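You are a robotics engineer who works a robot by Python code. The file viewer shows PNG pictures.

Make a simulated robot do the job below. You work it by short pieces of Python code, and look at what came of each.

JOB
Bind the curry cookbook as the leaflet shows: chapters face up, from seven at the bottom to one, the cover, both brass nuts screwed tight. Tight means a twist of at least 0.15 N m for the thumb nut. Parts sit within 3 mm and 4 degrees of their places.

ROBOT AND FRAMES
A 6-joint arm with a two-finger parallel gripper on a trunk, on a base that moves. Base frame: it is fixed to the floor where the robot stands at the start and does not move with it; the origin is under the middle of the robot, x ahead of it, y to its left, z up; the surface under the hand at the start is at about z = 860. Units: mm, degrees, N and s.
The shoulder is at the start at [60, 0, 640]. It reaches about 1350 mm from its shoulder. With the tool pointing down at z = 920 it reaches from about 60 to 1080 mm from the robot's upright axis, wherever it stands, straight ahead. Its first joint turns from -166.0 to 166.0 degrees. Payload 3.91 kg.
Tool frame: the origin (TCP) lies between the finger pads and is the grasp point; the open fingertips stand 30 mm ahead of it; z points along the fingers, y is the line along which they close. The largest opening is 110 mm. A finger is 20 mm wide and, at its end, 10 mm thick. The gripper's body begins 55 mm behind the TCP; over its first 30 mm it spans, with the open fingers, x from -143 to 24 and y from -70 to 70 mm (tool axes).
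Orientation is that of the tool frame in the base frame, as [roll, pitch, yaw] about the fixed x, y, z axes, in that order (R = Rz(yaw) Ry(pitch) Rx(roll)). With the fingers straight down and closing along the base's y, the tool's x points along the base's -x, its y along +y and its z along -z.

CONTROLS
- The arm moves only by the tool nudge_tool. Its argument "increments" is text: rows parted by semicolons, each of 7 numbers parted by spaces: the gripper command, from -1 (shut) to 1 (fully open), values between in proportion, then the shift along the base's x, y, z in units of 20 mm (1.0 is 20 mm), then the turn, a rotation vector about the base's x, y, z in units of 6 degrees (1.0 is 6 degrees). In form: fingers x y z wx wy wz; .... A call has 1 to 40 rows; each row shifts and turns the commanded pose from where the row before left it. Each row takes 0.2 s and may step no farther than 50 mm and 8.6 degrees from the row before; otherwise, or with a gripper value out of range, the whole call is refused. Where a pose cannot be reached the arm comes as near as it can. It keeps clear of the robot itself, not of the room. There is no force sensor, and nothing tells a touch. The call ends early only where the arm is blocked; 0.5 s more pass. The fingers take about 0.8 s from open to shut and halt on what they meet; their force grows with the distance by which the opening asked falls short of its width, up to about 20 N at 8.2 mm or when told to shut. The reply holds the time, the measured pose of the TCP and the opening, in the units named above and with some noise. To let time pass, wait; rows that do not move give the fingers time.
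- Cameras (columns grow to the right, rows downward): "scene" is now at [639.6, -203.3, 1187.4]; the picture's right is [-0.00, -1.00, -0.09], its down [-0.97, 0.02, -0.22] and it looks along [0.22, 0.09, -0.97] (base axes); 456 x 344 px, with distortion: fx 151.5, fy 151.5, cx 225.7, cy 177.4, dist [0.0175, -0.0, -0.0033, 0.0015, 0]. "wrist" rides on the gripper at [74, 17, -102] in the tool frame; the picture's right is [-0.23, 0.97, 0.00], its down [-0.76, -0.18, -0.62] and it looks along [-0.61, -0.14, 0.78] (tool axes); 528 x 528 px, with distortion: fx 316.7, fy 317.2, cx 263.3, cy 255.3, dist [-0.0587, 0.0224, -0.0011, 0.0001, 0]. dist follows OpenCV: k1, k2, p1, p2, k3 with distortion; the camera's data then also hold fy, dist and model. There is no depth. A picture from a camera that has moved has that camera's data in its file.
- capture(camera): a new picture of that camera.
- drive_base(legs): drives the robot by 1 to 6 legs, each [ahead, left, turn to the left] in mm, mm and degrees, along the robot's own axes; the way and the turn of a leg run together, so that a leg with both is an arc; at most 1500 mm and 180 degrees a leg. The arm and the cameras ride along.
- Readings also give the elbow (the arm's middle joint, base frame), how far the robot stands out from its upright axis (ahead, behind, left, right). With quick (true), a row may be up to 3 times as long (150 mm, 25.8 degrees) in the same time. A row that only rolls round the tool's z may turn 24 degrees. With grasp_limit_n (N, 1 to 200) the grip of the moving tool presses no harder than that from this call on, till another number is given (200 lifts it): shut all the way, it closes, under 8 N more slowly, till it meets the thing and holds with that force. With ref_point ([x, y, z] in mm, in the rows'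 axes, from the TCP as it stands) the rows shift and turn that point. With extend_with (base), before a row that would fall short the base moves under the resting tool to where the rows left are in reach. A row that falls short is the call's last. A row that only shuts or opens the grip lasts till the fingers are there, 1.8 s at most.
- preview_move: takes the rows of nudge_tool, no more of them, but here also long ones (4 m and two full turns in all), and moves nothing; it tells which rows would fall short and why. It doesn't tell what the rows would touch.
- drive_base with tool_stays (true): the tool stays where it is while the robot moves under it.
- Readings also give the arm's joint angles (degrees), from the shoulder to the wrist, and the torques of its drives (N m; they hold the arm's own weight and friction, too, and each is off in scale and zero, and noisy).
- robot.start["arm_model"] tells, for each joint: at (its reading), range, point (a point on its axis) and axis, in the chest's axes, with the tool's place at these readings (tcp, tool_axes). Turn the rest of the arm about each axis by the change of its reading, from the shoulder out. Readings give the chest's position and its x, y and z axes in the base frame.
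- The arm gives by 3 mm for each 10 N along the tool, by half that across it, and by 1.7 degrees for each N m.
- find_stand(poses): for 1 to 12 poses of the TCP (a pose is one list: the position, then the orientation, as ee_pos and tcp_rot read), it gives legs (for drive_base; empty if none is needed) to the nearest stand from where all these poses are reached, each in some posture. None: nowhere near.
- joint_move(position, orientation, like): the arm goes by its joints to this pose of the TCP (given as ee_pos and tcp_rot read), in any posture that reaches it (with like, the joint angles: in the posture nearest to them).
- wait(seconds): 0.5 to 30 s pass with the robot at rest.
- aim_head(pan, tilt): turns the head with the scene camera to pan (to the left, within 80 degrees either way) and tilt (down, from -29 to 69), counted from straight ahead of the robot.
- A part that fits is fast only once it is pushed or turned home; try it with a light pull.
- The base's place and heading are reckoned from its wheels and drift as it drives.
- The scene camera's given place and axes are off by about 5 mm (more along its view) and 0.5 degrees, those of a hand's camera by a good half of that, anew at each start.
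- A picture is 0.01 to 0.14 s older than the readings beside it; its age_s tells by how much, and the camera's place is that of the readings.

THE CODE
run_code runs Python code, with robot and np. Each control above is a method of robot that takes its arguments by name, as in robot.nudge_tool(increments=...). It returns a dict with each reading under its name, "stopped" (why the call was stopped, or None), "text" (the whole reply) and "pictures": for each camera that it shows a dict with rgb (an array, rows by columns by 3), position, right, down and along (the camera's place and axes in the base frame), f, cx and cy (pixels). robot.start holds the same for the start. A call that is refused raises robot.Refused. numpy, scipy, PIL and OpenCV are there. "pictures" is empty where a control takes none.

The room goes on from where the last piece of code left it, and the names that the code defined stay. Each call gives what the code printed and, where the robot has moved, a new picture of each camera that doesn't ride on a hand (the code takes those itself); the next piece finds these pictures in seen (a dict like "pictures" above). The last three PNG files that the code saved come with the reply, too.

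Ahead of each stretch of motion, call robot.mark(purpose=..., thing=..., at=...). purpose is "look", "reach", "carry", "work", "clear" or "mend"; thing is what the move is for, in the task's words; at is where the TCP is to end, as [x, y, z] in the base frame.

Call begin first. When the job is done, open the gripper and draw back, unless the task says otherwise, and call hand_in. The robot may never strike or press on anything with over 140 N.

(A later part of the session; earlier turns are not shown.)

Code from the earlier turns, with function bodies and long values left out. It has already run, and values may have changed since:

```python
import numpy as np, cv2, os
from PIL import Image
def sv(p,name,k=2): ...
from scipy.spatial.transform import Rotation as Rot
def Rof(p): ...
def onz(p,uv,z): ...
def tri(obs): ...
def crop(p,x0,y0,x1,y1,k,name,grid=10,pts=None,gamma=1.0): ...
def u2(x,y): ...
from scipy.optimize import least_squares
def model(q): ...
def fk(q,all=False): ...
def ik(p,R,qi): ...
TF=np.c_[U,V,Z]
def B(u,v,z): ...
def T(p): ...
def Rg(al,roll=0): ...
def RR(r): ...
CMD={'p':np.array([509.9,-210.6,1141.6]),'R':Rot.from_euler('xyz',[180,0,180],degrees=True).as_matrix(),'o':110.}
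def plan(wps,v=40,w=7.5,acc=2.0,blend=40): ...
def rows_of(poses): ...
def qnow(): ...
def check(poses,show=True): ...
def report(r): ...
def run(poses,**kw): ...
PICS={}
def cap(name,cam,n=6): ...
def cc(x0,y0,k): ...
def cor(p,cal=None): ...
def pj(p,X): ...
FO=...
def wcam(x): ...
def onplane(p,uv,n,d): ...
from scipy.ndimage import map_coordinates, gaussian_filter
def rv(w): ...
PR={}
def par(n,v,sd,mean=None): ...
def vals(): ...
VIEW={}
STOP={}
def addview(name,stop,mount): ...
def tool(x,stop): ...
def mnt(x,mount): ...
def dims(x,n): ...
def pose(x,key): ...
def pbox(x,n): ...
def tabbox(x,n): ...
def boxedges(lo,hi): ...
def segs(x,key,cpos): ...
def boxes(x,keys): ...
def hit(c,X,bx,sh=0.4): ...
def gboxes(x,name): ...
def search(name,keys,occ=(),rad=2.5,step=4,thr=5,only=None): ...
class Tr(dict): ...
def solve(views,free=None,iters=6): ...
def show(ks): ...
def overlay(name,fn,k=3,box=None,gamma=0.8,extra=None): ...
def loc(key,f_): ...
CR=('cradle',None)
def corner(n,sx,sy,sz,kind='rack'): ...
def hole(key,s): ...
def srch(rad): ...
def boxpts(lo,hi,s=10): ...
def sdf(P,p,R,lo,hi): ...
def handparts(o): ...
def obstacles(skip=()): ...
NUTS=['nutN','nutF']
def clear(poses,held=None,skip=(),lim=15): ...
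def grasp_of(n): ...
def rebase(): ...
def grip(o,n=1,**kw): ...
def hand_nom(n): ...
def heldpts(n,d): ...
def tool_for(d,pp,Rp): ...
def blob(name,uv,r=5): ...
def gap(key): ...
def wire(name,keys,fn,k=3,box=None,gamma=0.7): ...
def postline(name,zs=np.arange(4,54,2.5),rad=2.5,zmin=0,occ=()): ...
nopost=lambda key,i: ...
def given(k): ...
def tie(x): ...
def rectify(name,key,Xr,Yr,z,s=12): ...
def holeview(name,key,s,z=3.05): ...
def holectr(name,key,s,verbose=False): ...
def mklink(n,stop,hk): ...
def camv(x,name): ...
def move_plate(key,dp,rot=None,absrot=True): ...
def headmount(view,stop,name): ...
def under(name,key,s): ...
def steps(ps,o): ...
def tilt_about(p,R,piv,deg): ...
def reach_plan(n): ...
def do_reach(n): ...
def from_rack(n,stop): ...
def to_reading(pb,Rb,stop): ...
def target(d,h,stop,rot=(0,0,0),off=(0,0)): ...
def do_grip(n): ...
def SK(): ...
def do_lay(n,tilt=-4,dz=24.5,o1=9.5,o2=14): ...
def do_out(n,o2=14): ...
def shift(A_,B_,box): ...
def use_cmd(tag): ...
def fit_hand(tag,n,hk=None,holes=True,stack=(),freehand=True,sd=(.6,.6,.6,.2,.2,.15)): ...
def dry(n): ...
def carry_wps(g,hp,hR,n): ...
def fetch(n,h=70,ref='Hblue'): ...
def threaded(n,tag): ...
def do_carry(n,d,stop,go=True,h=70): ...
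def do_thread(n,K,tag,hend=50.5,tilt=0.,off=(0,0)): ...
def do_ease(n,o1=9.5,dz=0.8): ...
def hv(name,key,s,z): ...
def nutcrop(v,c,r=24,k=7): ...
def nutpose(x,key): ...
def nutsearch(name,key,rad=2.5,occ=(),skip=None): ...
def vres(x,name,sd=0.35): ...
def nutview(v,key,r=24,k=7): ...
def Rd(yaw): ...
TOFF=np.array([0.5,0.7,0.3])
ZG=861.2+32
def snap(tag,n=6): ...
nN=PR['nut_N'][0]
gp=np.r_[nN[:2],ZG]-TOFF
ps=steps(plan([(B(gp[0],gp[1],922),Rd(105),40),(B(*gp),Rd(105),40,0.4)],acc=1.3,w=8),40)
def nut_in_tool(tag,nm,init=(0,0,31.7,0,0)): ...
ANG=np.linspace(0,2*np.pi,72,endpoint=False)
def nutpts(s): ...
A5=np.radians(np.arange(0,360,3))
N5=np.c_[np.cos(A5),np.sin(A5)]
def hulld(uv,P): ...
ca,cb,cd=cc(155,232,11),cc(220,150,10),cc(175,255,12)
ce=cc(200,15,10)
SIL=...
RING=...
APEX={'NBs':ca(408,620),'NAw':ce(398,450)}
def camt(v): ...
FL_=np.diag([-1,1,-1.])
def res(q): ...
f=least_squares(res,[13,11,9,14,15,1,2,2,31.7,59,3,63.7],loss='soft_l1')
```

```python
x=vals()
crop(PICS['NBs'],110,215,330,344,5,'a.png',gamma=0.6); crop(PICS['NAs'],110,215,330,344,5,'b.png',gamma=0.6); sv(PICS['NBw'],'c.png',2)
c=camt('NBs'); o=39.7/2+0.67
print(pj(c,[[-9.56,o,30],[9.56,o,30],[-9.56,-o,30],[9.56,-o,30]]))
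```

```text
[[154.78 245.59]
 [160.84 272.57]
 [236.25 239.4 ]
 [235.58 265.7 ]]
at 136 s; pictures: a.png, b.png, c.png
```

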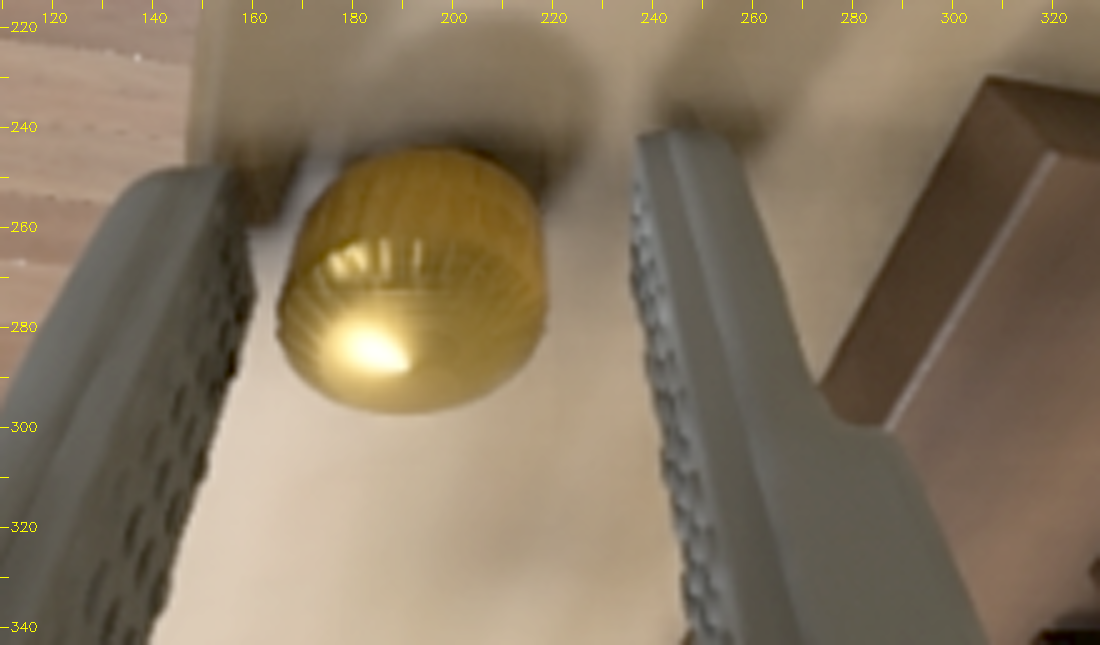

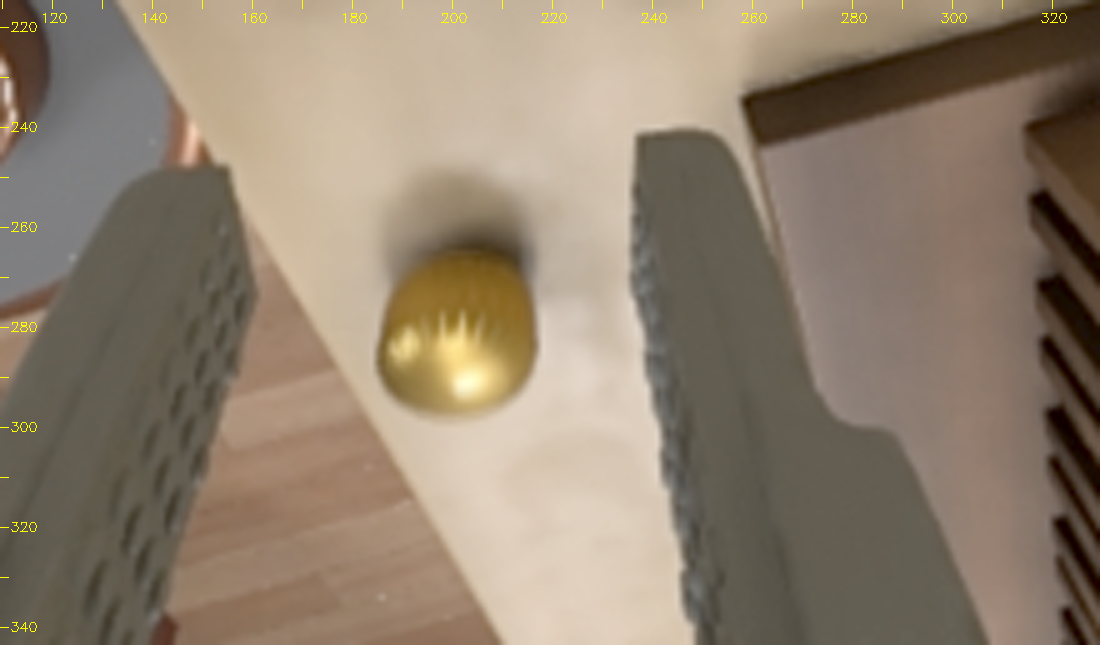

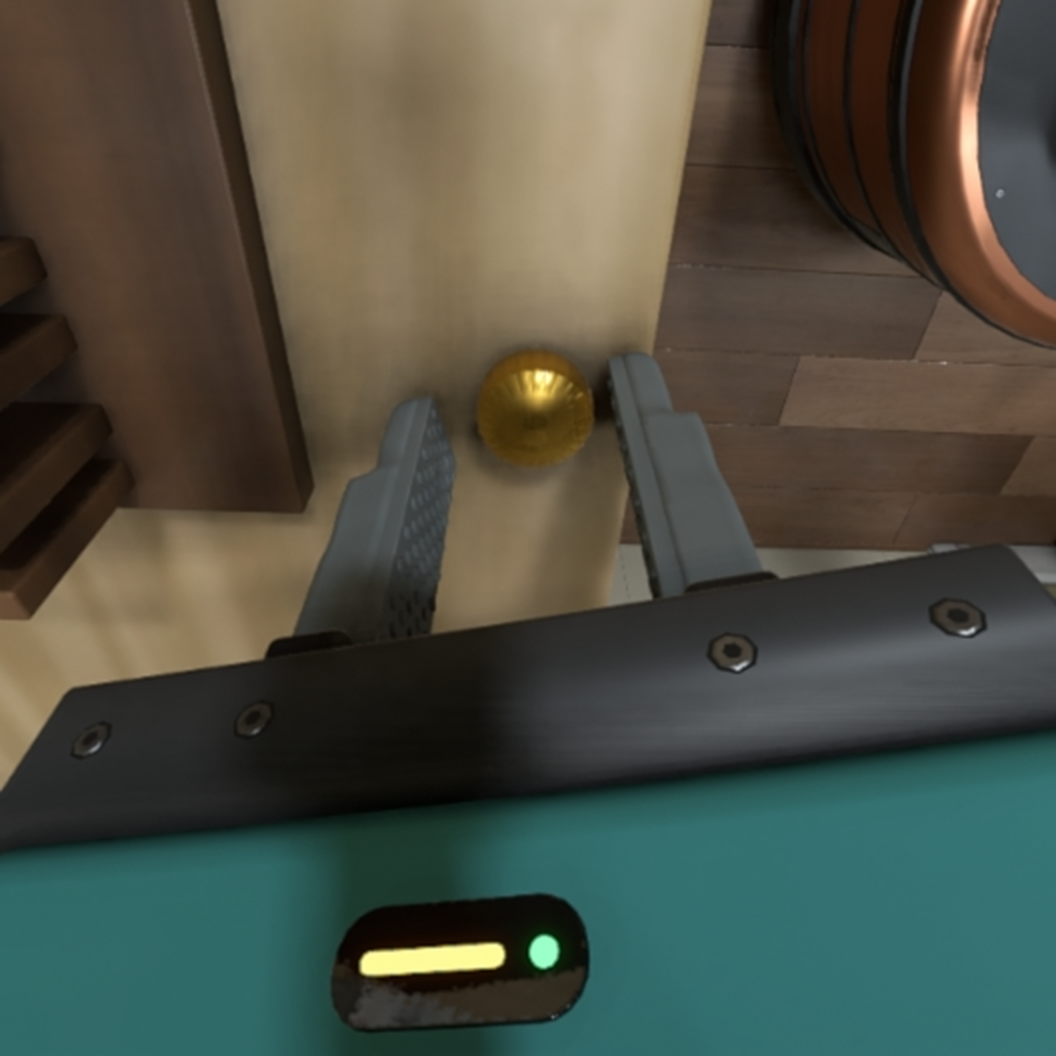

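```python
cf=cc(110,215,5)
FH=[(1,-1,cf(228,167)),(1,1,cf(257,295)),(-1,-1,cf(637,133)),(-1,1,cf(630,272))]
FHL=[(1,1,cf(147,642)),(-1,-1,cf(712,642))]
RC={'NBs':(cf(990,76),cf(1052,152)),'NAs':(cf(740,96),cf(757,145)),'NBw':(u2(314,483),u2(303,512)),'NAw':(u2(353,320),u2(343,337))}
def camq(v,dh,dw):
    c=camt(v); d=dh if v[-1]=='s' else dw; R=Rof(c).T; c['position']=c['position']+R@d[:3]; c['right'],c['down'],c['along']=(R@rv(d[3:])).T; return c
def res(q):
    r=[]; s=q[:6]; P=nutpts(s)@FL_; dh=q[12:18]; dw=q[18:24]; w,g=q[24:26]
    for v in SIL:
        c=camq(v,dh,dw); o=q[6:9] if v[1]=='B' else q[9:12]; rc=q[26:29] if v[1]=='B' else q[29:32]
        r+=list(hulld(pj(c,P+o),np.array(SIL[v]))/0.5)
        if v in RING: r+=list(hulld(pj(c,P[144:216]+o),np.array(RING[v]))/0.7)
        if v in APEX: r+=list((pj(c,P[-1]+o)[0]-APEX[v])/0.6)
        r+=list(((pj(c,[rc,rc-[0,0,q[32]]])-np.array(RC[v]))/0.7).ravel())+[(rc[2]-o[2])/0.4]
    c=camq('NBs',dh,dw)
    for sy,sx,uv in FH: r+=list((pj(c,[sx*w,sy*(19.85+g),30])[0]-uv)/0.5)
    c=camq('NBw',dh,dw)
    for o,sy,sx,uv in FO: r+=list((pj(c,[sx*w,sy*(o/2+g),30])[0]-uv)/0.4)
    return np.r_[r,(s[5]-1)/0.7,dh/[1,1,1,.25,.25,.25],dw/[.4,.4,.4,.1,.1,.1]]
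f=least_squares(res,np.r_[13,11,9,14,15,1,2,2,31.7,59,3,63.7,np.zeros(12),9.6,0.6,-10,-60,31,20,-45,63,10],loss='soft_l1'); q=f.x
print('shape',q[:6],'NB',q[6:9],'NA',q[9:12],'dh',q[12:18],'dw',q[18:24],'finger',q[24:26],'rack h',q[32],np.std(f.fun))
for t,o,rc in (('NA',q[9:12],q[29:32]),('NB',q[6:9],q[26:29])):
    p,R=STOP[t]; print(t,'nut by cmd pose',p+R@o,'rack corner',p+R@rc,'diff',R@(rc-o))
```

```text
shape [12.97 13.05 12.76 11.94 16.51  3.26] NB [ 3.05  2.35 33.41] NA [59.85  3.22 65.09] dh [-0.32 -2.62 -0.25 -0.81  0.1  -0.16] dw [-0.35 -0.53  0.08 -0.03 -0.03 -0.03] finger [9.66 0.88] rack h 10.769284301073869 0.9664151191728743
NA nut by cmd pose [585.42 128.89 859.81] rack corner [642.25 155.42 859.79] diff [56.84 26.53 -0.02]
NB nut by cmd pose [583.9  125.93 859.49] rack corner [641.88 155.96 859.42] diff [57.98 30.03 -0.07]
at 136 s; pictures: none, as the robot has not moved
```

```python
r=robot.wait(seconds=0.5); report(r); snap('NC')
for c,box in (('s',(160,238,225,302)),('w',(234,168,302,238))):
    print(c,shift(PICS['NB'+c]['img'].mean(2),PICS['NC'+c]['img'].mean(2),box))
print('rack',shift(PICS['NBw']['img'].mean(2),PICS['NCw']['img'].mean(2),(120,215,175,270)))
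sv(np.vstack([np.hstack([PICS[t+'s']['rgb'][232:305,155:235] for t in ('NB','NC')]),np.hstack([PICS[t+'w']['rgb'][165:238,228:308] for t in ('NB','NC')])]),'a.png',7)
```

```text
t 136.5 stopped None tcp(uvz) [584.4 129.1 895.1] err [-1.  -0.4  2.2] [ 0.29  0.08 -0.  ] open 39.7 q [9.8, -4.1, 0.0, 113.0, 0.2, 70.9, -93.8] tq [0.13, -22.52, -1.52, -20.12, 0.11, 0.06, -0.02]
s (array([ 0.05, -0.26], dtype=float32), 0.999)
w (array([ 0.05, -0.3 ], dtype=float32), 0.999)
rack (array([ 0.1 , -0.42], dtype=float32), 1.0)
at 137 s; pictures: scene, a.png
```

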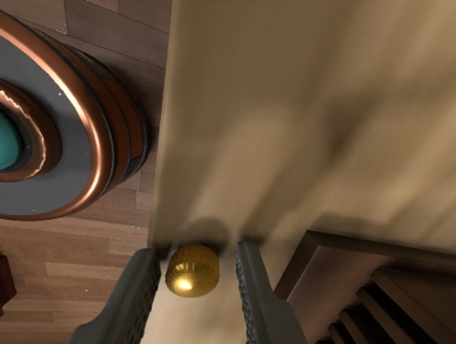

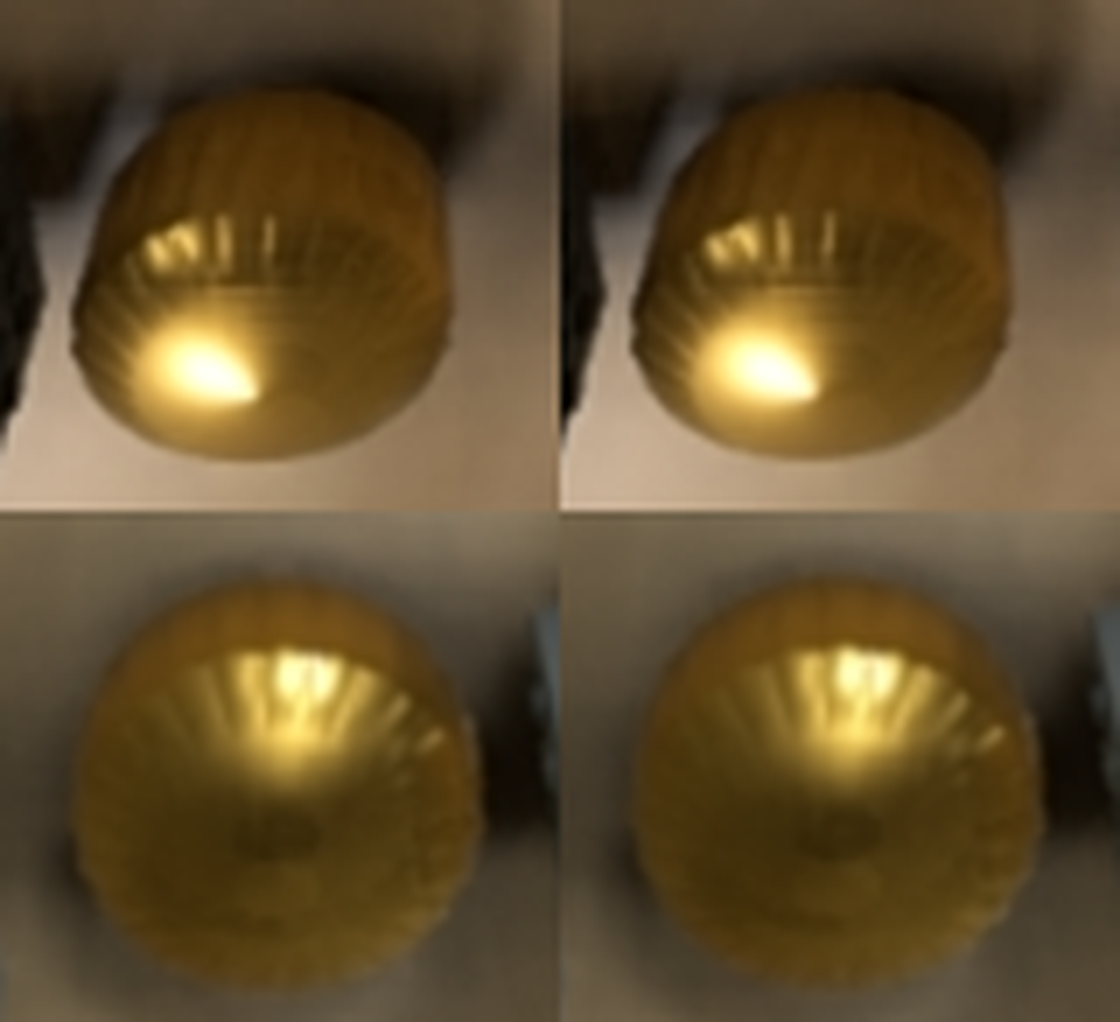

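```python
PR['m_h4'][0]=PR['m_h4'][0]+q[12:18]; PR['m_w'][0]=PR['m_w'][0]+q[18:24]; par('nutdim',q[:6],0.1)
p1=CMD['p']+CMD['R']@np.array([3.0,2.3,0]); p1[2]=CMD['p'][2]-0.5
robot.mark(purpose='reach',thing='brass nut (near)',at=p1.round(0).tolist())
run([((CMD['p']+p1)/2,CMD['R'],40),(p1,CMD['R'],40),(p1,CMD['R'],40),(p1,CMD['R'],0)])
snap('ND'); nut_in_tool('ND','ND',(0,0,32.9,0,0))
```

```text
t 137.8 stopped None tcp(uvz) [582.9 125.9 894.1] err [-1.  -0.1  1.7] [ 0.29  0.08 -0.  ] open 25.1 q [10.2, -4.3, 0.0, 113.3, 0.3, 70.9, -94.2] tq [0.42, -22.36, -1.18, -19.91, 0.07, 0.04, 0.01]
[33, 22]
nuth_ND [-0.5   0.05 33.5   0.    0.09] +- [0.09 0.09 0.09 0.29 0.29]
at 138 s; pictures: scene, b.png
```

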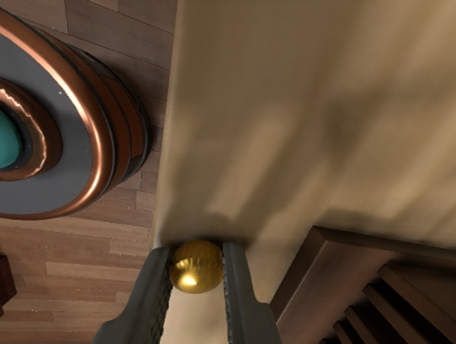

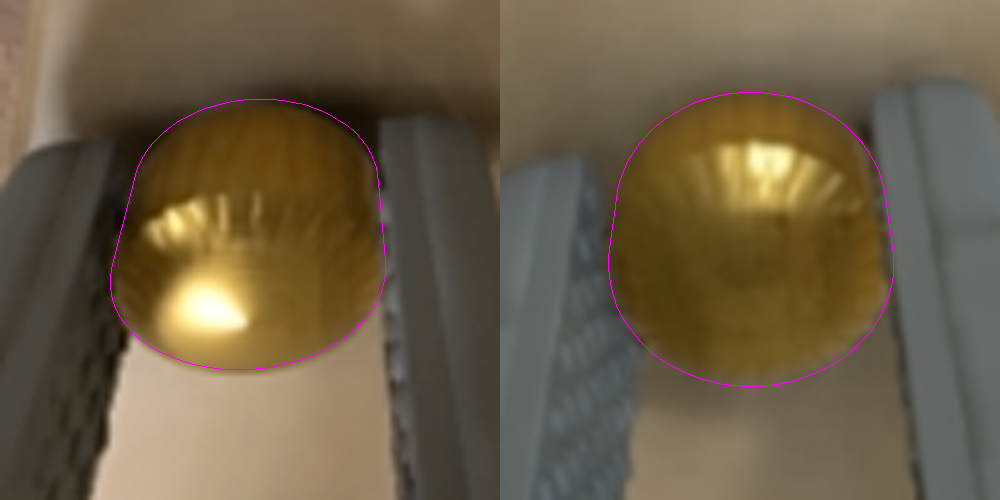

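```python
NUTS.remove('nutN'); x=vals()
def postw(s,z=56.4):
    p,R=pose(vals(),CR); return p+R@[s*55,0,z]
PN=postw(-1); print(PN); c=T(CMD['p'])
hv_=PN+[0,0,28+33]-TOFF
ps=steps(plan([(B(c[0],c[1],c[2]+45),Rd(108),0,0.7),(B(610,270,1015),Rd(150),0),(B(hv_[0],hv_[1]-5,hv_[2]+8),Rd(198),0),(B(*hv_),Rd(200),0,0.5)],acc=1.6,w=8),0)
check(ps); clear(ps,held=nutpts(x['nutdim'])@FL_+[0,0,33],lim=30); print(robot.preview_move(increments='; '.join(rows_of(ps)))['text'])
```

```text
[651.18 502.37 961.21]
rows 15 qmin [ -18.   -5.   74.   -0.   71. -161.] qmax [ 10.  17. 113.   0.  89. -94.] max step [3. 3. 4. 0. 3. 6.]
clearance [(4.3, 'held', 'table', 0), (7.3, 'fing', 'table', 0), (28.0, 'held', 'post-1', 14)]
every row is in reach
at 138 s; pictures: scene
```

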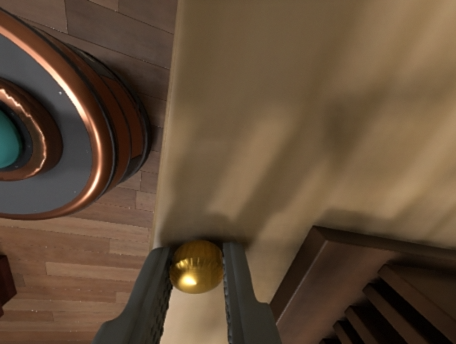

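```python
robot.mark(purpose='carry',thing='brass nut (near)',at=B(*(PN+[0,0,33])).round(0).tolist())
run(ps); snap('NE'); nut_in_tool('NE','NE',(-0.5,0,33.5,0,0))
BK=('book','cover')
wire('NEs',[CR,BK],'a.png',k=4,box=(80,120,340,344)); wire('NEw',[CR,BK],'c.png',k=3,box=(100,0,450,320))
```

```text
t 141.6 stopped None tcp(uvz) [ 651.4  502.4 1022.7] err [0.7 0.7 0.8] [-0.29  0.21 -0.1 ] open 25.1 q [-17.8, 16.5, 0.0, 74.5, -0.1, 89.2, -161.0] tq [0.26, -46.52, -1.47, -19.93, 0.03, 0.23, 0.06]
[26, 21]
nuth_NE [ 0.2   0.6  33.61 -0.01 -0.1 ] +- [0.12 0.08 0.1  0.29 0.29]
at 142 s; pictures: scene, b.png, a.png, c.png
```

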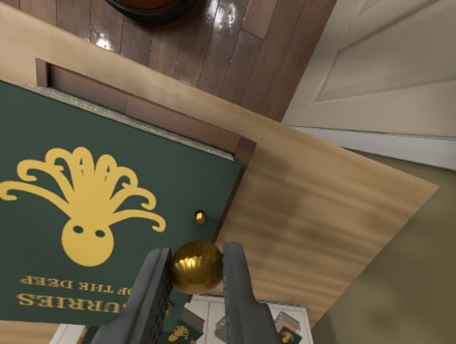

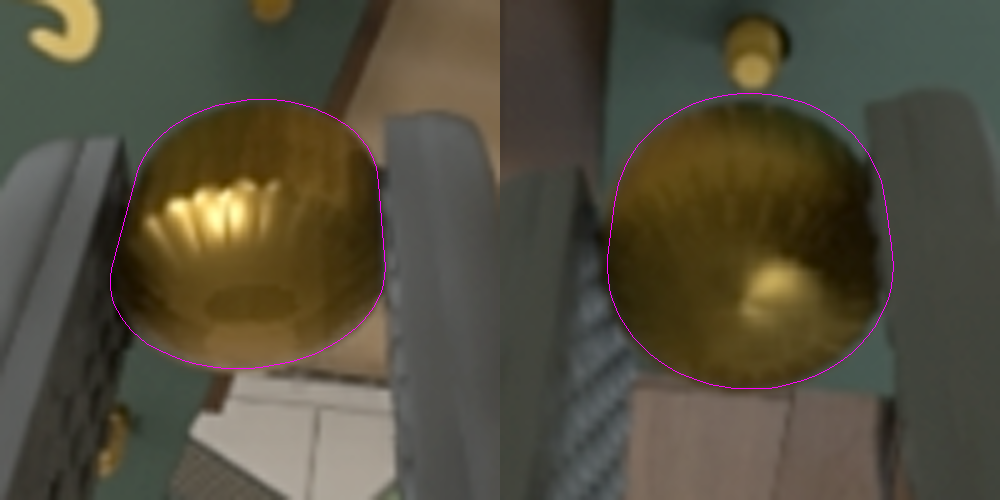

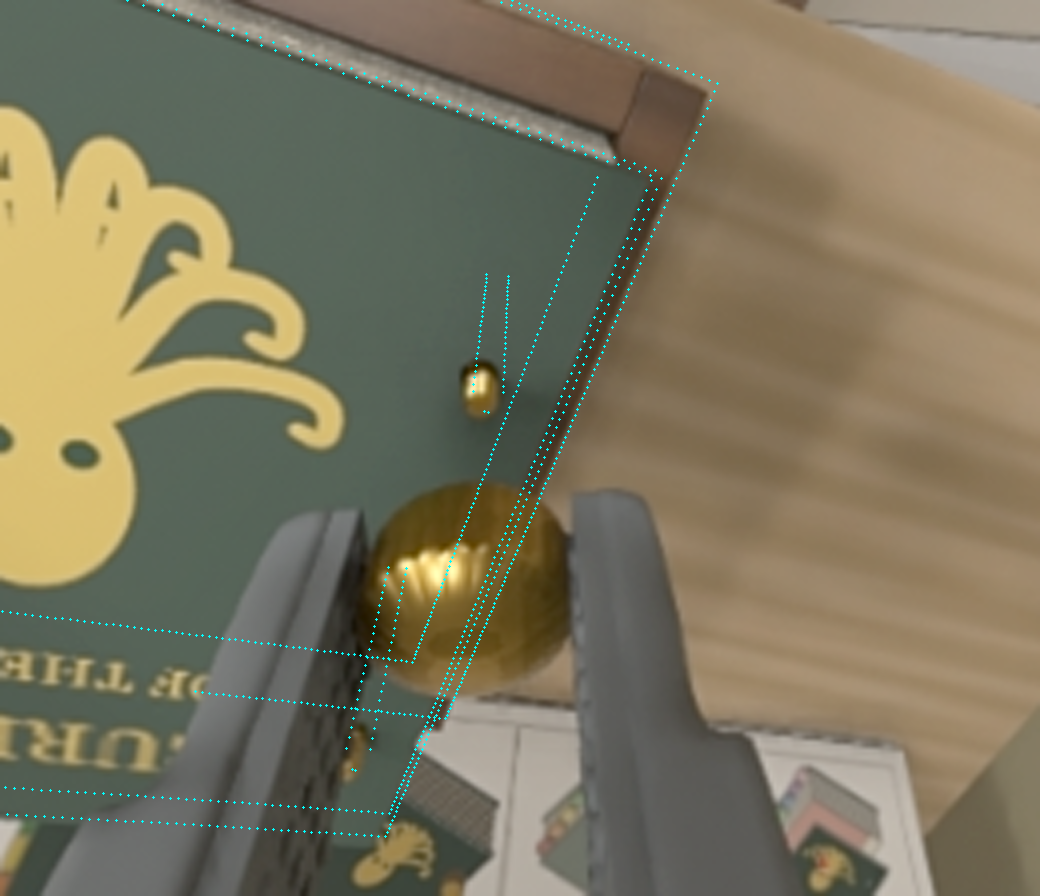

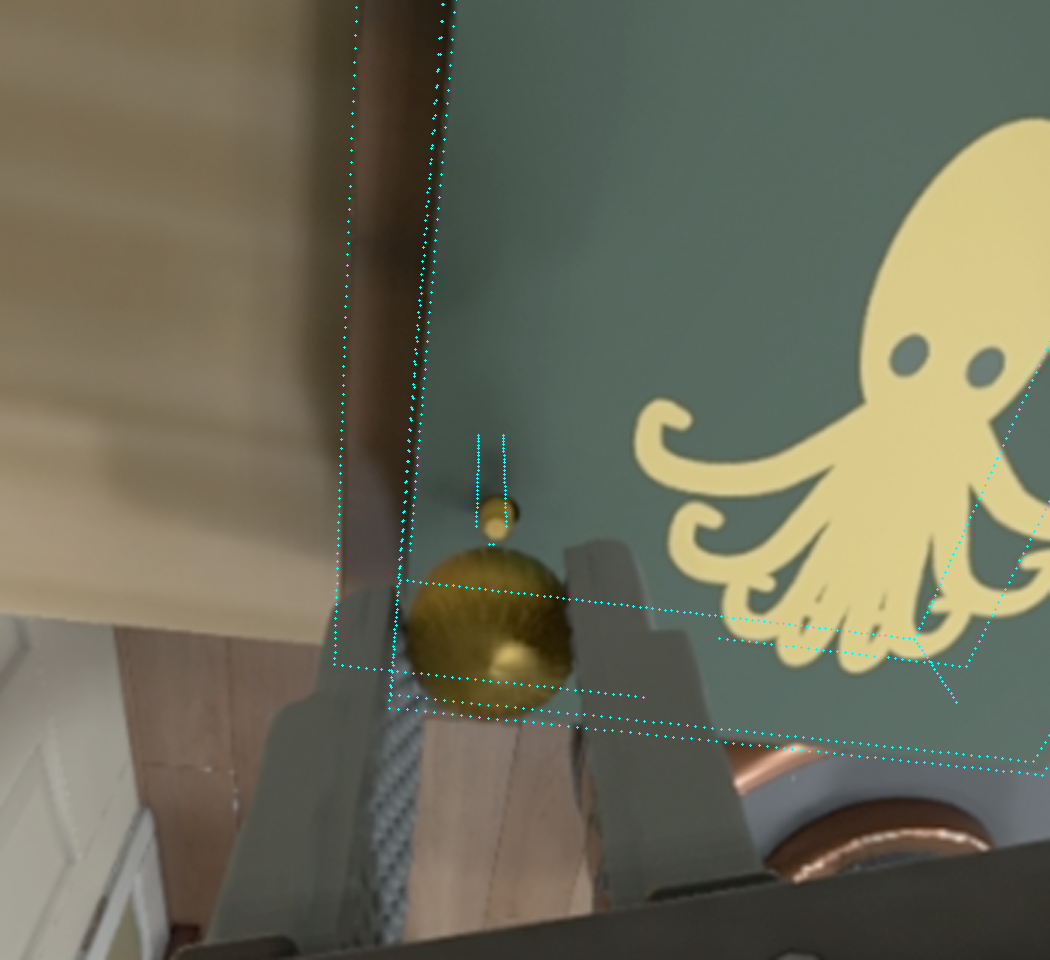

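```python
crop(PICS['NEw'],228,155,300,245,11,'a.png',gamma=0.7); crop(PICS['NEs'],165,200,230,300,10,'b.png',gamma=0.7)
for c,box in (('s',(125,245,175,300)),('s',(222,238,250,290)),('w',(286,176,325,230))): print(c,shift(PICS['ND'+c]['img'].mean(2),PICS['NE'+c]['img'].mean(2),box))
```

```text
s (array([ 1.48, 22.51], dtype=float32), 0.665)
s (array([ 2.07, 18.66], dtype=float32), 0.39)
w (array([-1.23,  7.08], dtype=float32), 0.513)
at 142 s; pictures: a.png, b.png
```

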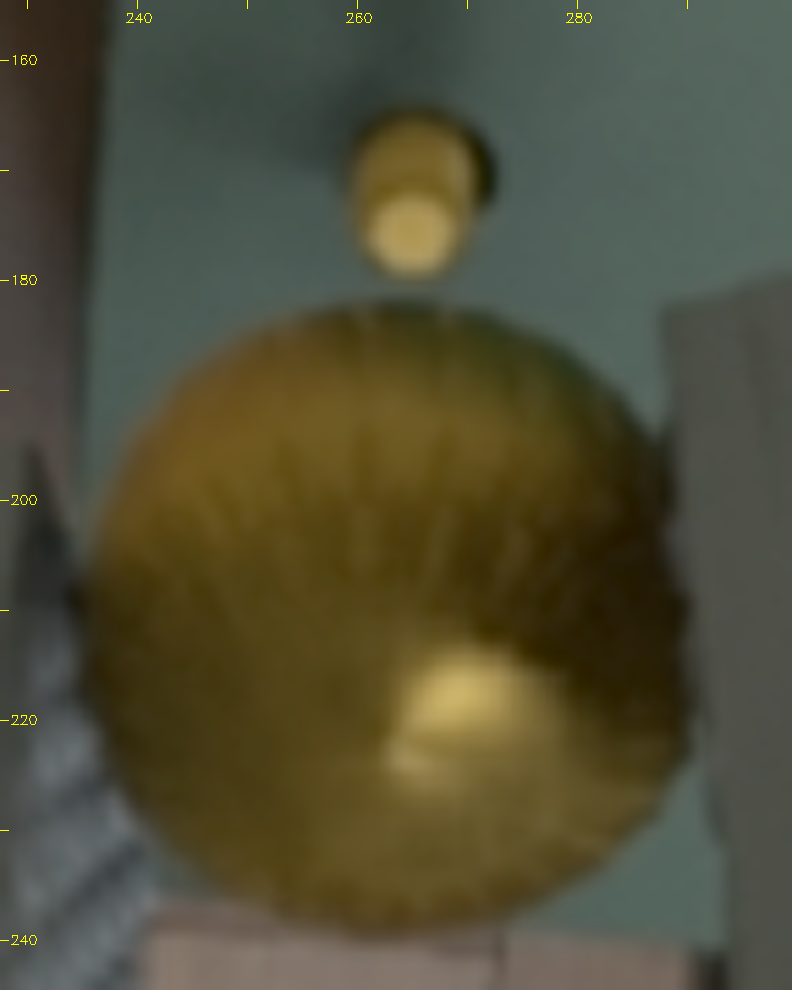

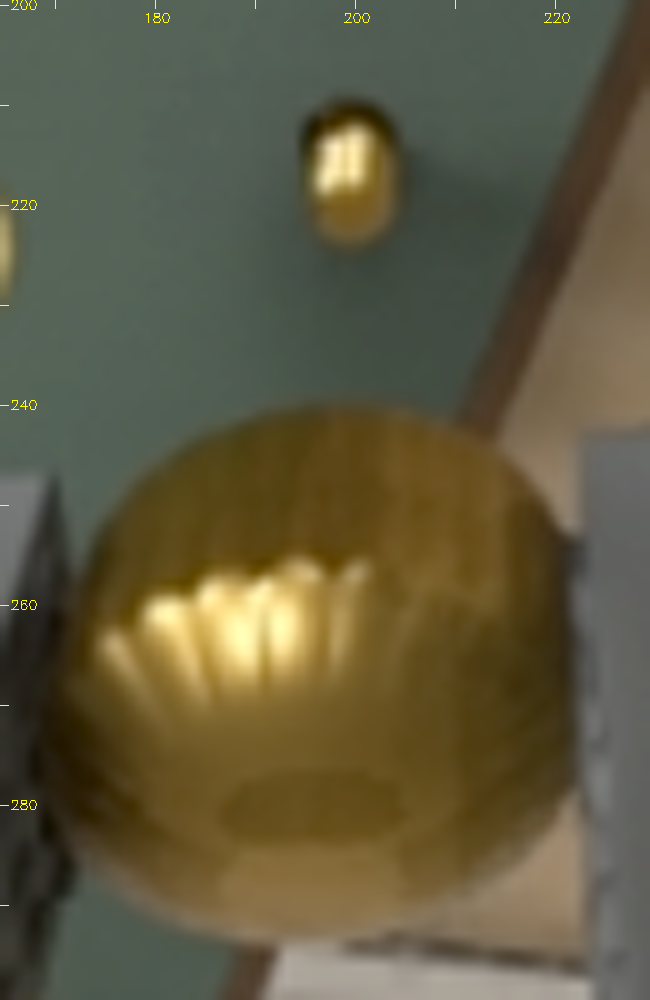

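```python
cw,cs=cc(228,155,11),cc(165,200,10)
tipT,e=tri([(camt('NEw'),cw(413,234)),(camt('NEs'),cs(351,216))]); print('tip in tool',tipT,e)
def nutfit(tag,sw,ss,apex=None):
    P=nutpts(PR['nutdim'][0])@FL_
    def res(o):
        r=list(hulld(pj(camt(tag+'w'),P+o),np.array(sw))/0.5)+list(hulld(pj(camt(tag+'s'),P+o),np.array(ss))/0.5)
        if apex is not None: r+=list((pj(camt(tag+apex[0]),P[-1]+o)[0]-apex[1])/0.7)
        return r
    f=least_squares(res,[0,0,33.],loss='soft_l1'); print('nut in tool',f.x,np.std(f.fun).round(2)); return f.x
nutT=nutfit('NE',[cw(*q) for q in [(400,299),(300,318),(200,380),(120,480),(82,600),(85,720),(135,830),(240,912),(390,941),(520,918),(620,855),(690,740),(690,620),(600,372),(500,315)]],
 [cs(*q) for q in [(345,402),(250,415),(150,470),(85,560),(48,690),(75,840),(180,922),(300,946),(430,925),(540,850),(578,760),(565,530),(500,455),(430,415)]],('w',cw(392,765)))
p,R=STOP['NE']; print('tip by cmd',p+R@tipT,'tip - nut (uvz)',R@(tipT-nutT))
```

```text
tip in tool [ 0.72  1.22 61.84] [array([ 0.1, -0. ]), array([0.1, 0. ])]
nut in tool [-0.09  0.02 33.03] 1.18
tip by cmd [651.77 500.77 960.06] tip - nut (uvz) [  1.17  -0.85 -28.81]
at 142 s; pictures: none, as the robot has not moved
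```

```python
def fit_tool(tag,prev=None):
    if prev: PR['stop_'+tag][0]=PR['stop_'+prev][0].copy()
    for rad in (3,1.5):
        for c in 'sw': search(tag+c,[BK],occ=[CR],rad=rad,thr=8)
        c=solve([tag+'s',tag+'w'],free=lambda k:k=='stop_'+tag,iters=4)
    print(tag,'stop',PR['stop_'+tag][0].round(2),'true tcp',tool(vals(),tag)[0].round(2))
fit_tool('NE')
p0=CMD['p'].copy(); dxy=B(1.17,-0.85,0)
ps=[(p0+dxy*k-[0,0,dz],CMD['R'],0) for k,dz in [(.6,5),(1,13),(1,20),(1,24.5),(1,27.5),(1,30),(1,31.8)]]
run(ps); snap('NF'); fit_tool('NF','NE'); nut_in_tool('NF','NF',(0,0,33.3,0,0))
print('base above cover',tool(vals(),'NF')[0][2]-PR['nuth_NF'][0][2]-951.8)
```

```text
NE stop [-0.19  0.84  0.26 -0.1   0.14  0.02] true tcp [ 650.49  502.5  1022.16]
t 143.4 stopped None tcp(uvz) [651.7 500.5 989.5] err [-0.2 -0.3 -0.6] [-0.29  0.21 -0.1 ] open 25.1 q [-17.7, 16.4, 0.0, 78.1, -0.1, 85.8, -161.1] tq [1.15, -46.03, -1.3, -19.8, -0.07, 0.17, -0.03]
NF stop [-0.04  1.65  0.76 -0.3  -0.01  0.15] true tcp [651.81 502.47 990.87]
[26, 30]
nuth_NF [ 0.32 -0.14 33.72  0.05 -0.03] +- [0.08 0.1  0.09 0.29 0.28]
base above cover 5.349516259971438
at 143 s; pictures: scene, b.png
```

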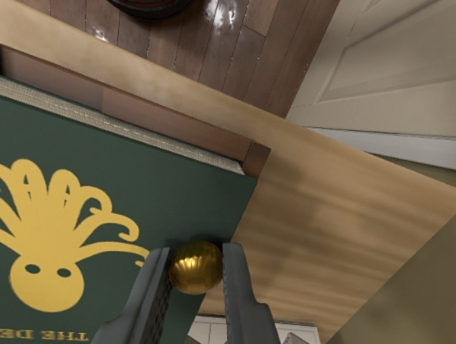

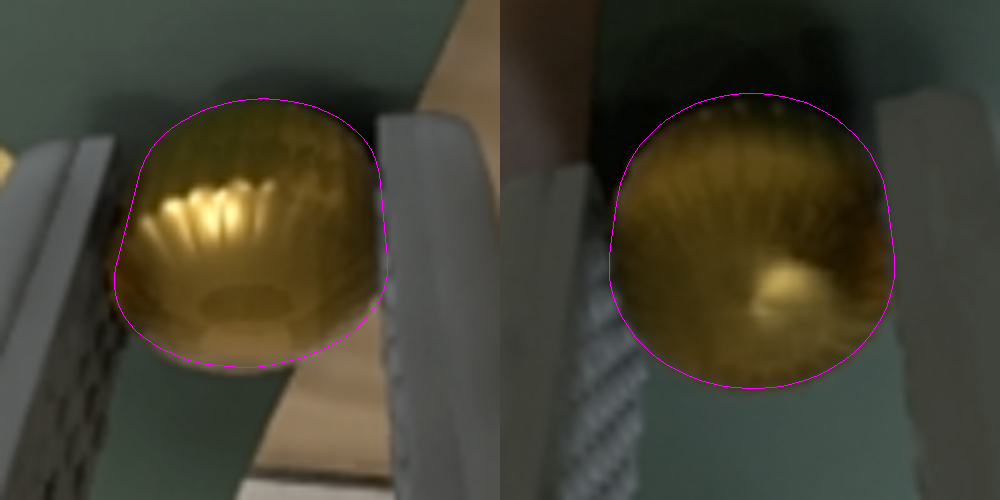

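```python
robot.mark(purpose='work',thing='brass nut (near)',at=(CMD['p']-[0,0,2]).round(0).tolist())
p0=CMD['p'].copy(); run([(p0-[0,0,1],CMD['R'],0),(p0-[0,0,2],CMD['R'],0)]); snap('NG'); fit_tool('NG','NF')
def nutshift(a,b):
    print('nut px shift head',shift(PICS[a+'s']['img'].mean(2),PICS[b+'s']['img'].mean(2),(176,250,216,290)),'wrist',shift(PICS[a+'w']['img'].mean(2),PICS[b+'w']['img'].mean(2),(244,190,284,232)))
nutshift('NE','NF'); nutshift('NF','NG')
def octo(a,b): print('octopus px shift',shift(PICS[a+'s']['img'].mean(2),PICS[b+'s']['img'].mean(2),(60,190,150,275)))
octo('NF','NG')
x=vals(); c=camv(x,'NFs'); X=onz(c,[[105,232]],951.8)[0]; print('per mm down',pj(c,X+[0,0,1])-pj(c,X))
```

```text
t 144.0 stopped None tcp(uvz) [650.8 500.9 988.7] err [-1.1  0.1  0.6] [-0.2   0.25 -0.1 ] open 25.1 q [-17.6, 16.4, 0.0, 78.2, 0.1, 85.6, -161.2] tq [1.8, -45.08, -1.39, -19.03, -0.57, 0.37, 0.02]
NG stop [-0.19  2.05  1.62 -0.3   0.06  0.11] true tcp [651.66 502.87 989.72]
nut px shift head (array([0.05, 0.06], dtype=float32), 0.996) wrist (array([-0.1 ,  0.15], dtype=float32), 0.985)
nut px shift head (array([ 0.02, -0.22], dtype=float32), 0.999) wrist (array([-0.12, -0.01], dtype=float32), 0.999)
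octopus px shift (array([-2.2 ,  1.63], dtype=float32), 0.995)
per mm down [[-1.25  1.36]]
at 144 s; pictures: scene
```

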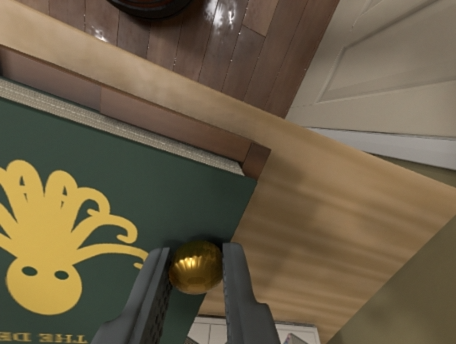

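```python
YAW=200.
def screw(deg,dz,step=8.,o=0,**kw):
    global YAW
    n=int(np.ceil(abs(deg)/step)); p0=CMD['p'].copy(); R0=CMD['R'].copy()
    ps=[(p0-[0,0,dz*k/n],Rot.from_euler('z',-deg*k/n,degrees=True).as_matrix()@R0,o) for k in range(1,n+1)]
    Q=check(ps); assert np.abs(Q[:,5]).max()<170; clear(ps,lim=30)
    r=run(ps,**kw); YAW-=deg; return r
screw(160,1.3); snap('NH'); fit_tool('NH','NG'); nut_in_tool('NH','NH',(0,0,33.3,0,0))
overlay('NHs','a.png',k=2); overlay('NHw','c.png',k=2,box=(0,0,528,330))
```

```text
rows 20 qmin [ -18.   16.   78.   -0.   85. -161.] qmax [-18.  17.  78.   0.  86.  -1.] max step [0. 0. 0. 0. 0. 8.]
clearance [(-1.7, 'fing', 'post-1', 19), (4.0, 'fing', 'stack', 19)]
t 148.5 stopped None tcp(uvz) [651.2 500.7 987.9] err [-0.6 -0.1  1.1] [ 0.33 -0.24  0.5 ] open 25.1 q [-17.6, 16.0, 0.0, 78.7, 0.1, 84.6, -1.7] tq [2.17, -41.63, -1.6, -15.98, -0.92, 0.54, 0.0]
NH stop [ 0.87  1.95  1.88  0.4  -0.22  0.3 ] true tcp [652.72 502.76 988.69]
[30, 26]
nuth_NH [-0.73 -0.08 33.25 -0.04  0.08] +- [0.08 0.09 0.09 0.29 0.28]
at 148 s; pictures: scene, b.png, a.png, c.png
```

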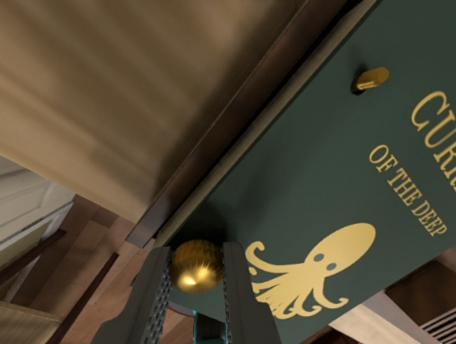

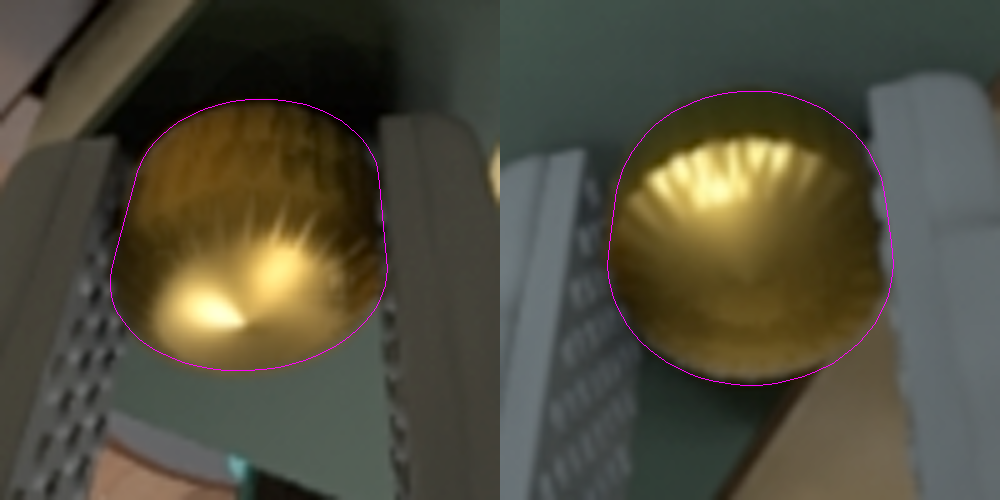

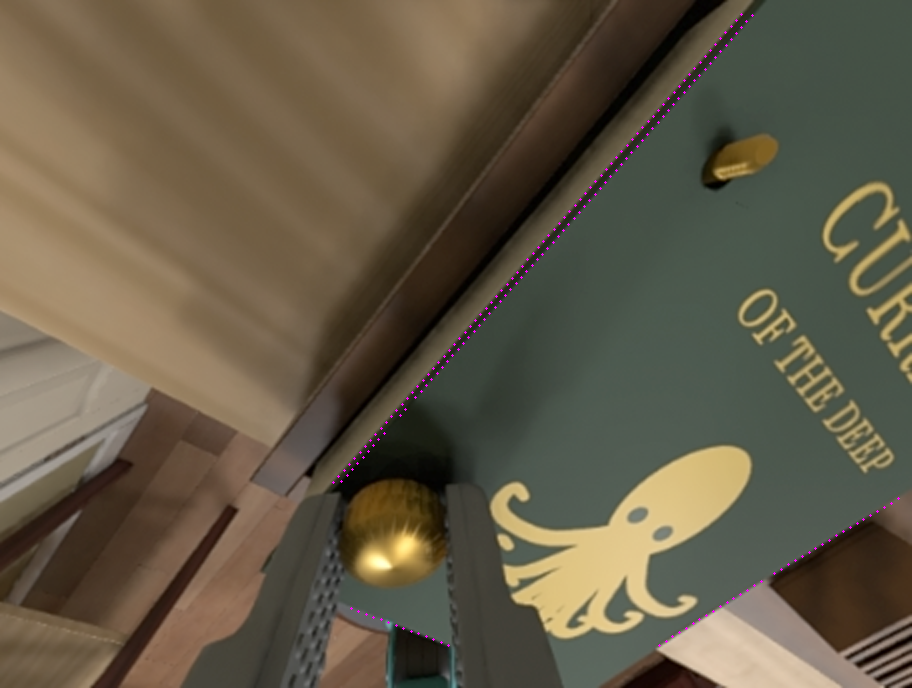

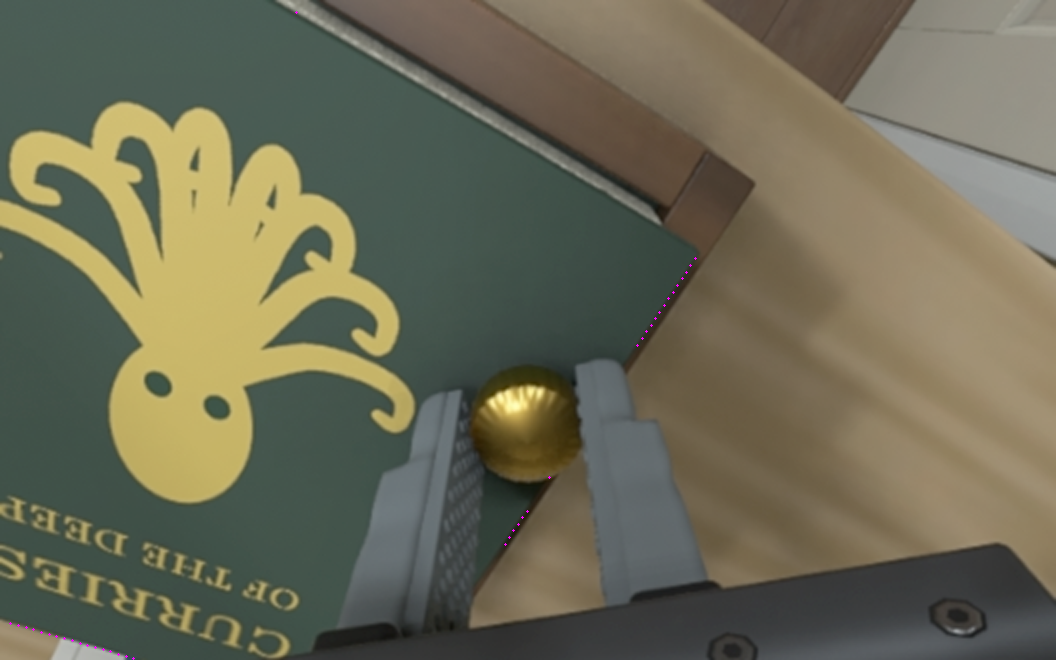

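```python
exec(r'''
def covermask(v,P):
    x=vals(); c=camv(x,v); uv=pj(c,P); H,Wd=PICS[v]['img'].shape[:2]; cz=(P-c['position'])@Rof(c).T
    p,R=tool(x,VIEW[v][0]); A=np.array; o=PICS[v]['read']['opening']/2
    bx=gboxes(x,v)+[(p,R,A([-16,-o-18,-50.]),A([16,o+18,35.]))]+[(postw(s,47),np.eye(3),A([-15,-15,0.]),A([15,15,22.])) for s in (-1,1)]
    return (cz[:,2]>10)&(np.hypot(cz[:,0],cz[:,1])<1.9*cz[:,2])&(uv[:,0]>4)&(uv[:,0]<Wd-5)&(uv[:,1]>4)&(uv[:,1]<H-5)&~hit(c['position'],P,bx,sh=-1)
def yel(v,s=0.8):
    im=PICS[v]['img']; return gaussian_filter(im[...,0]/np.percentile(im[...,0],99),s)
gx,gy=np.meshgrid(np.arange(612,800,0.7),np.arange(368,512,0.7)); GP=np.c_[gx.ravel(),gy.ravel(),np.full(gx.size,951.8)]
def samp(v,P,x=None):
    uv=pj(camv(x or vals(),v),P); return map_coordinates(YI[v],[uv[:,1],uv[:,0]],order=1,mode='nearest')
YI={}
def mkref(v):
    global REF,REFM
    YI[v]=yel(v); a=samp(v,GP); m=covermask(v,GP); A=a.reshape(gx.shape); g=gaussian_filter(np.hypot(*np.gradient(A)),1.5).ravel()
    REF=a; REFM=m&(g>0.02); print('ref points',REFM.sum())
def photo(tag):
    vs=[tag+'s',tag+'w']; M={}
    for v in vs: YI[v]=yel(v); M[v]=REFM&covermask(v,GP)
    vs=[v for v in vs if M[v].sum()>300]; d0=PR['stop_'+tag][0].copy()
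    def res(d):
        x=vals(); x['stop_'+tag]=d; r=[]
        for v in vs:
            s=samp(v,GP[M[v]],x); t=REF[M[v]]; r.append(((s-s.mean())/s.std()-(t-t.mean())/t.std())*0.5)
        return np.r_[np.concatenate(r),(d[3:5]-d0[3:5])/0.3]
    f=least_squares(res,d0,diff_step=None,x_scale=[1,1,1,.3,.3,.3],jac='3-point'); PR['stop_'+tag][0]=f.x
    rd=PICS[tag+'w']['read']; print(tag,[int(M[v].sum()) for v in vs],'rms',f.fun.std().round(3),'stop',f.x.round(2),'true tcp',tool(vals(),tag)[0].round(2),'tq',rd['joint torques'])
''')
mkref('NEs')
for t in ['NE','NF','NG','NH']: photo(t)
```

```text
ref points 11231
NE [11231, 6967] rms 0.094 stop [-0.02  1.33  0.65 -0.11  0.27 -0.21] true tcp [ 650.66  503.   1022.56] tq [0.26, -46.52, -1.47, -19.93, 0.03, 0.23, 0.06]
NF [5848, 6720] rms 0.117 stop [ 0.21  0.94  0.88  0.05  0.41 -0.41] true tcp [652.06 501.76 990.99] tq [1.15, -46.03, -1.3, -19.8, -0.07, 0.17, -0.03]
NG [5513, 6775] rms 0.118 stop [ 0.04  1.17  1.91  0.19  0.43 -0.48] true tcp [651.89 501.99 990.01] tq [1.8, -45.08, -1.39, -19.03, -0.57, 0.37, 0.02]
NH [5764, 10108] rms 0.116 stop [-0.74  0.79  2.61  1.19 -0.87  0.1 ] true tcp [651.11 501.6  989.41] tq [2.17, -41.63, -1.6, -15.98, -0.92, 0.54, 0.0]
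at 148 s; pictures: none, as the robot has not moved
```

```python
def screw(deg,dz=0,step=20.,o=0,dxy=(0,0),ease=True,**kw):
    global YAW
    n=int(np.ceil(abs(deg)/step)); p0=CMD['p'].copy(); R0=CMD['R'].copy()
    w=np.ones(n+1); w[0]=w[-1]=0.5; fr=np.cumsum(w)/w.sum()
    ps=[(p0+B(dxy[0],dxy[1],-dz)*k,Rot.from_euler('z',-deg*k,degrees=True).as_matrix()@R0,o) for k in fr]
    Q=check(ps,show=False); assert np.abs(Q[:,5]).max()<170, Q[:,5]
    if dz or any(dxy): kw['quick']=True
    r=run(ps,**kw); YAW-=deg; return r
screw(165,0,step=14,dxy=(0,0.4)); snap('NI'); PR['stop_NI'][0]=np.array([0,1,2,0.5,-0.3,0.]); photo('NI'); nut_in_tool('NI','NI',(0,0,33.3,0,0))
sv(PICS['NIw'],'a.png',2)
```

```text
t 151.5 stopped None tcp(uvz) [651.4 500.8 987.5] err [-0.4 -0.5  0.7] [-0.08  0.06  0.5 ] open 25.1 q [-17.6, 16.3, 0.0, 78.5, 0.0, 85.1, 163.5] tq [3.05, -40.73, -1.24, -18.65, -0.88, -0.08, 0.02]
NI [4923, 2273] rms 0.102 stop [-0.41  0.53  1.72  0.22 -0.15  0.16] true tcp [651.44 501.75 988.53] tq [3.05, -40.73, -1.24, -18.65, -0.88, -0.08, 0.02]
[28, 30]
nuth_NI [ 0.1   0.04 33.5  -0.03 -0.11] +- [0.09 0.09 0.1  0.3  0.29]
at 151 s; pictures: scene, b.png, a.png
```

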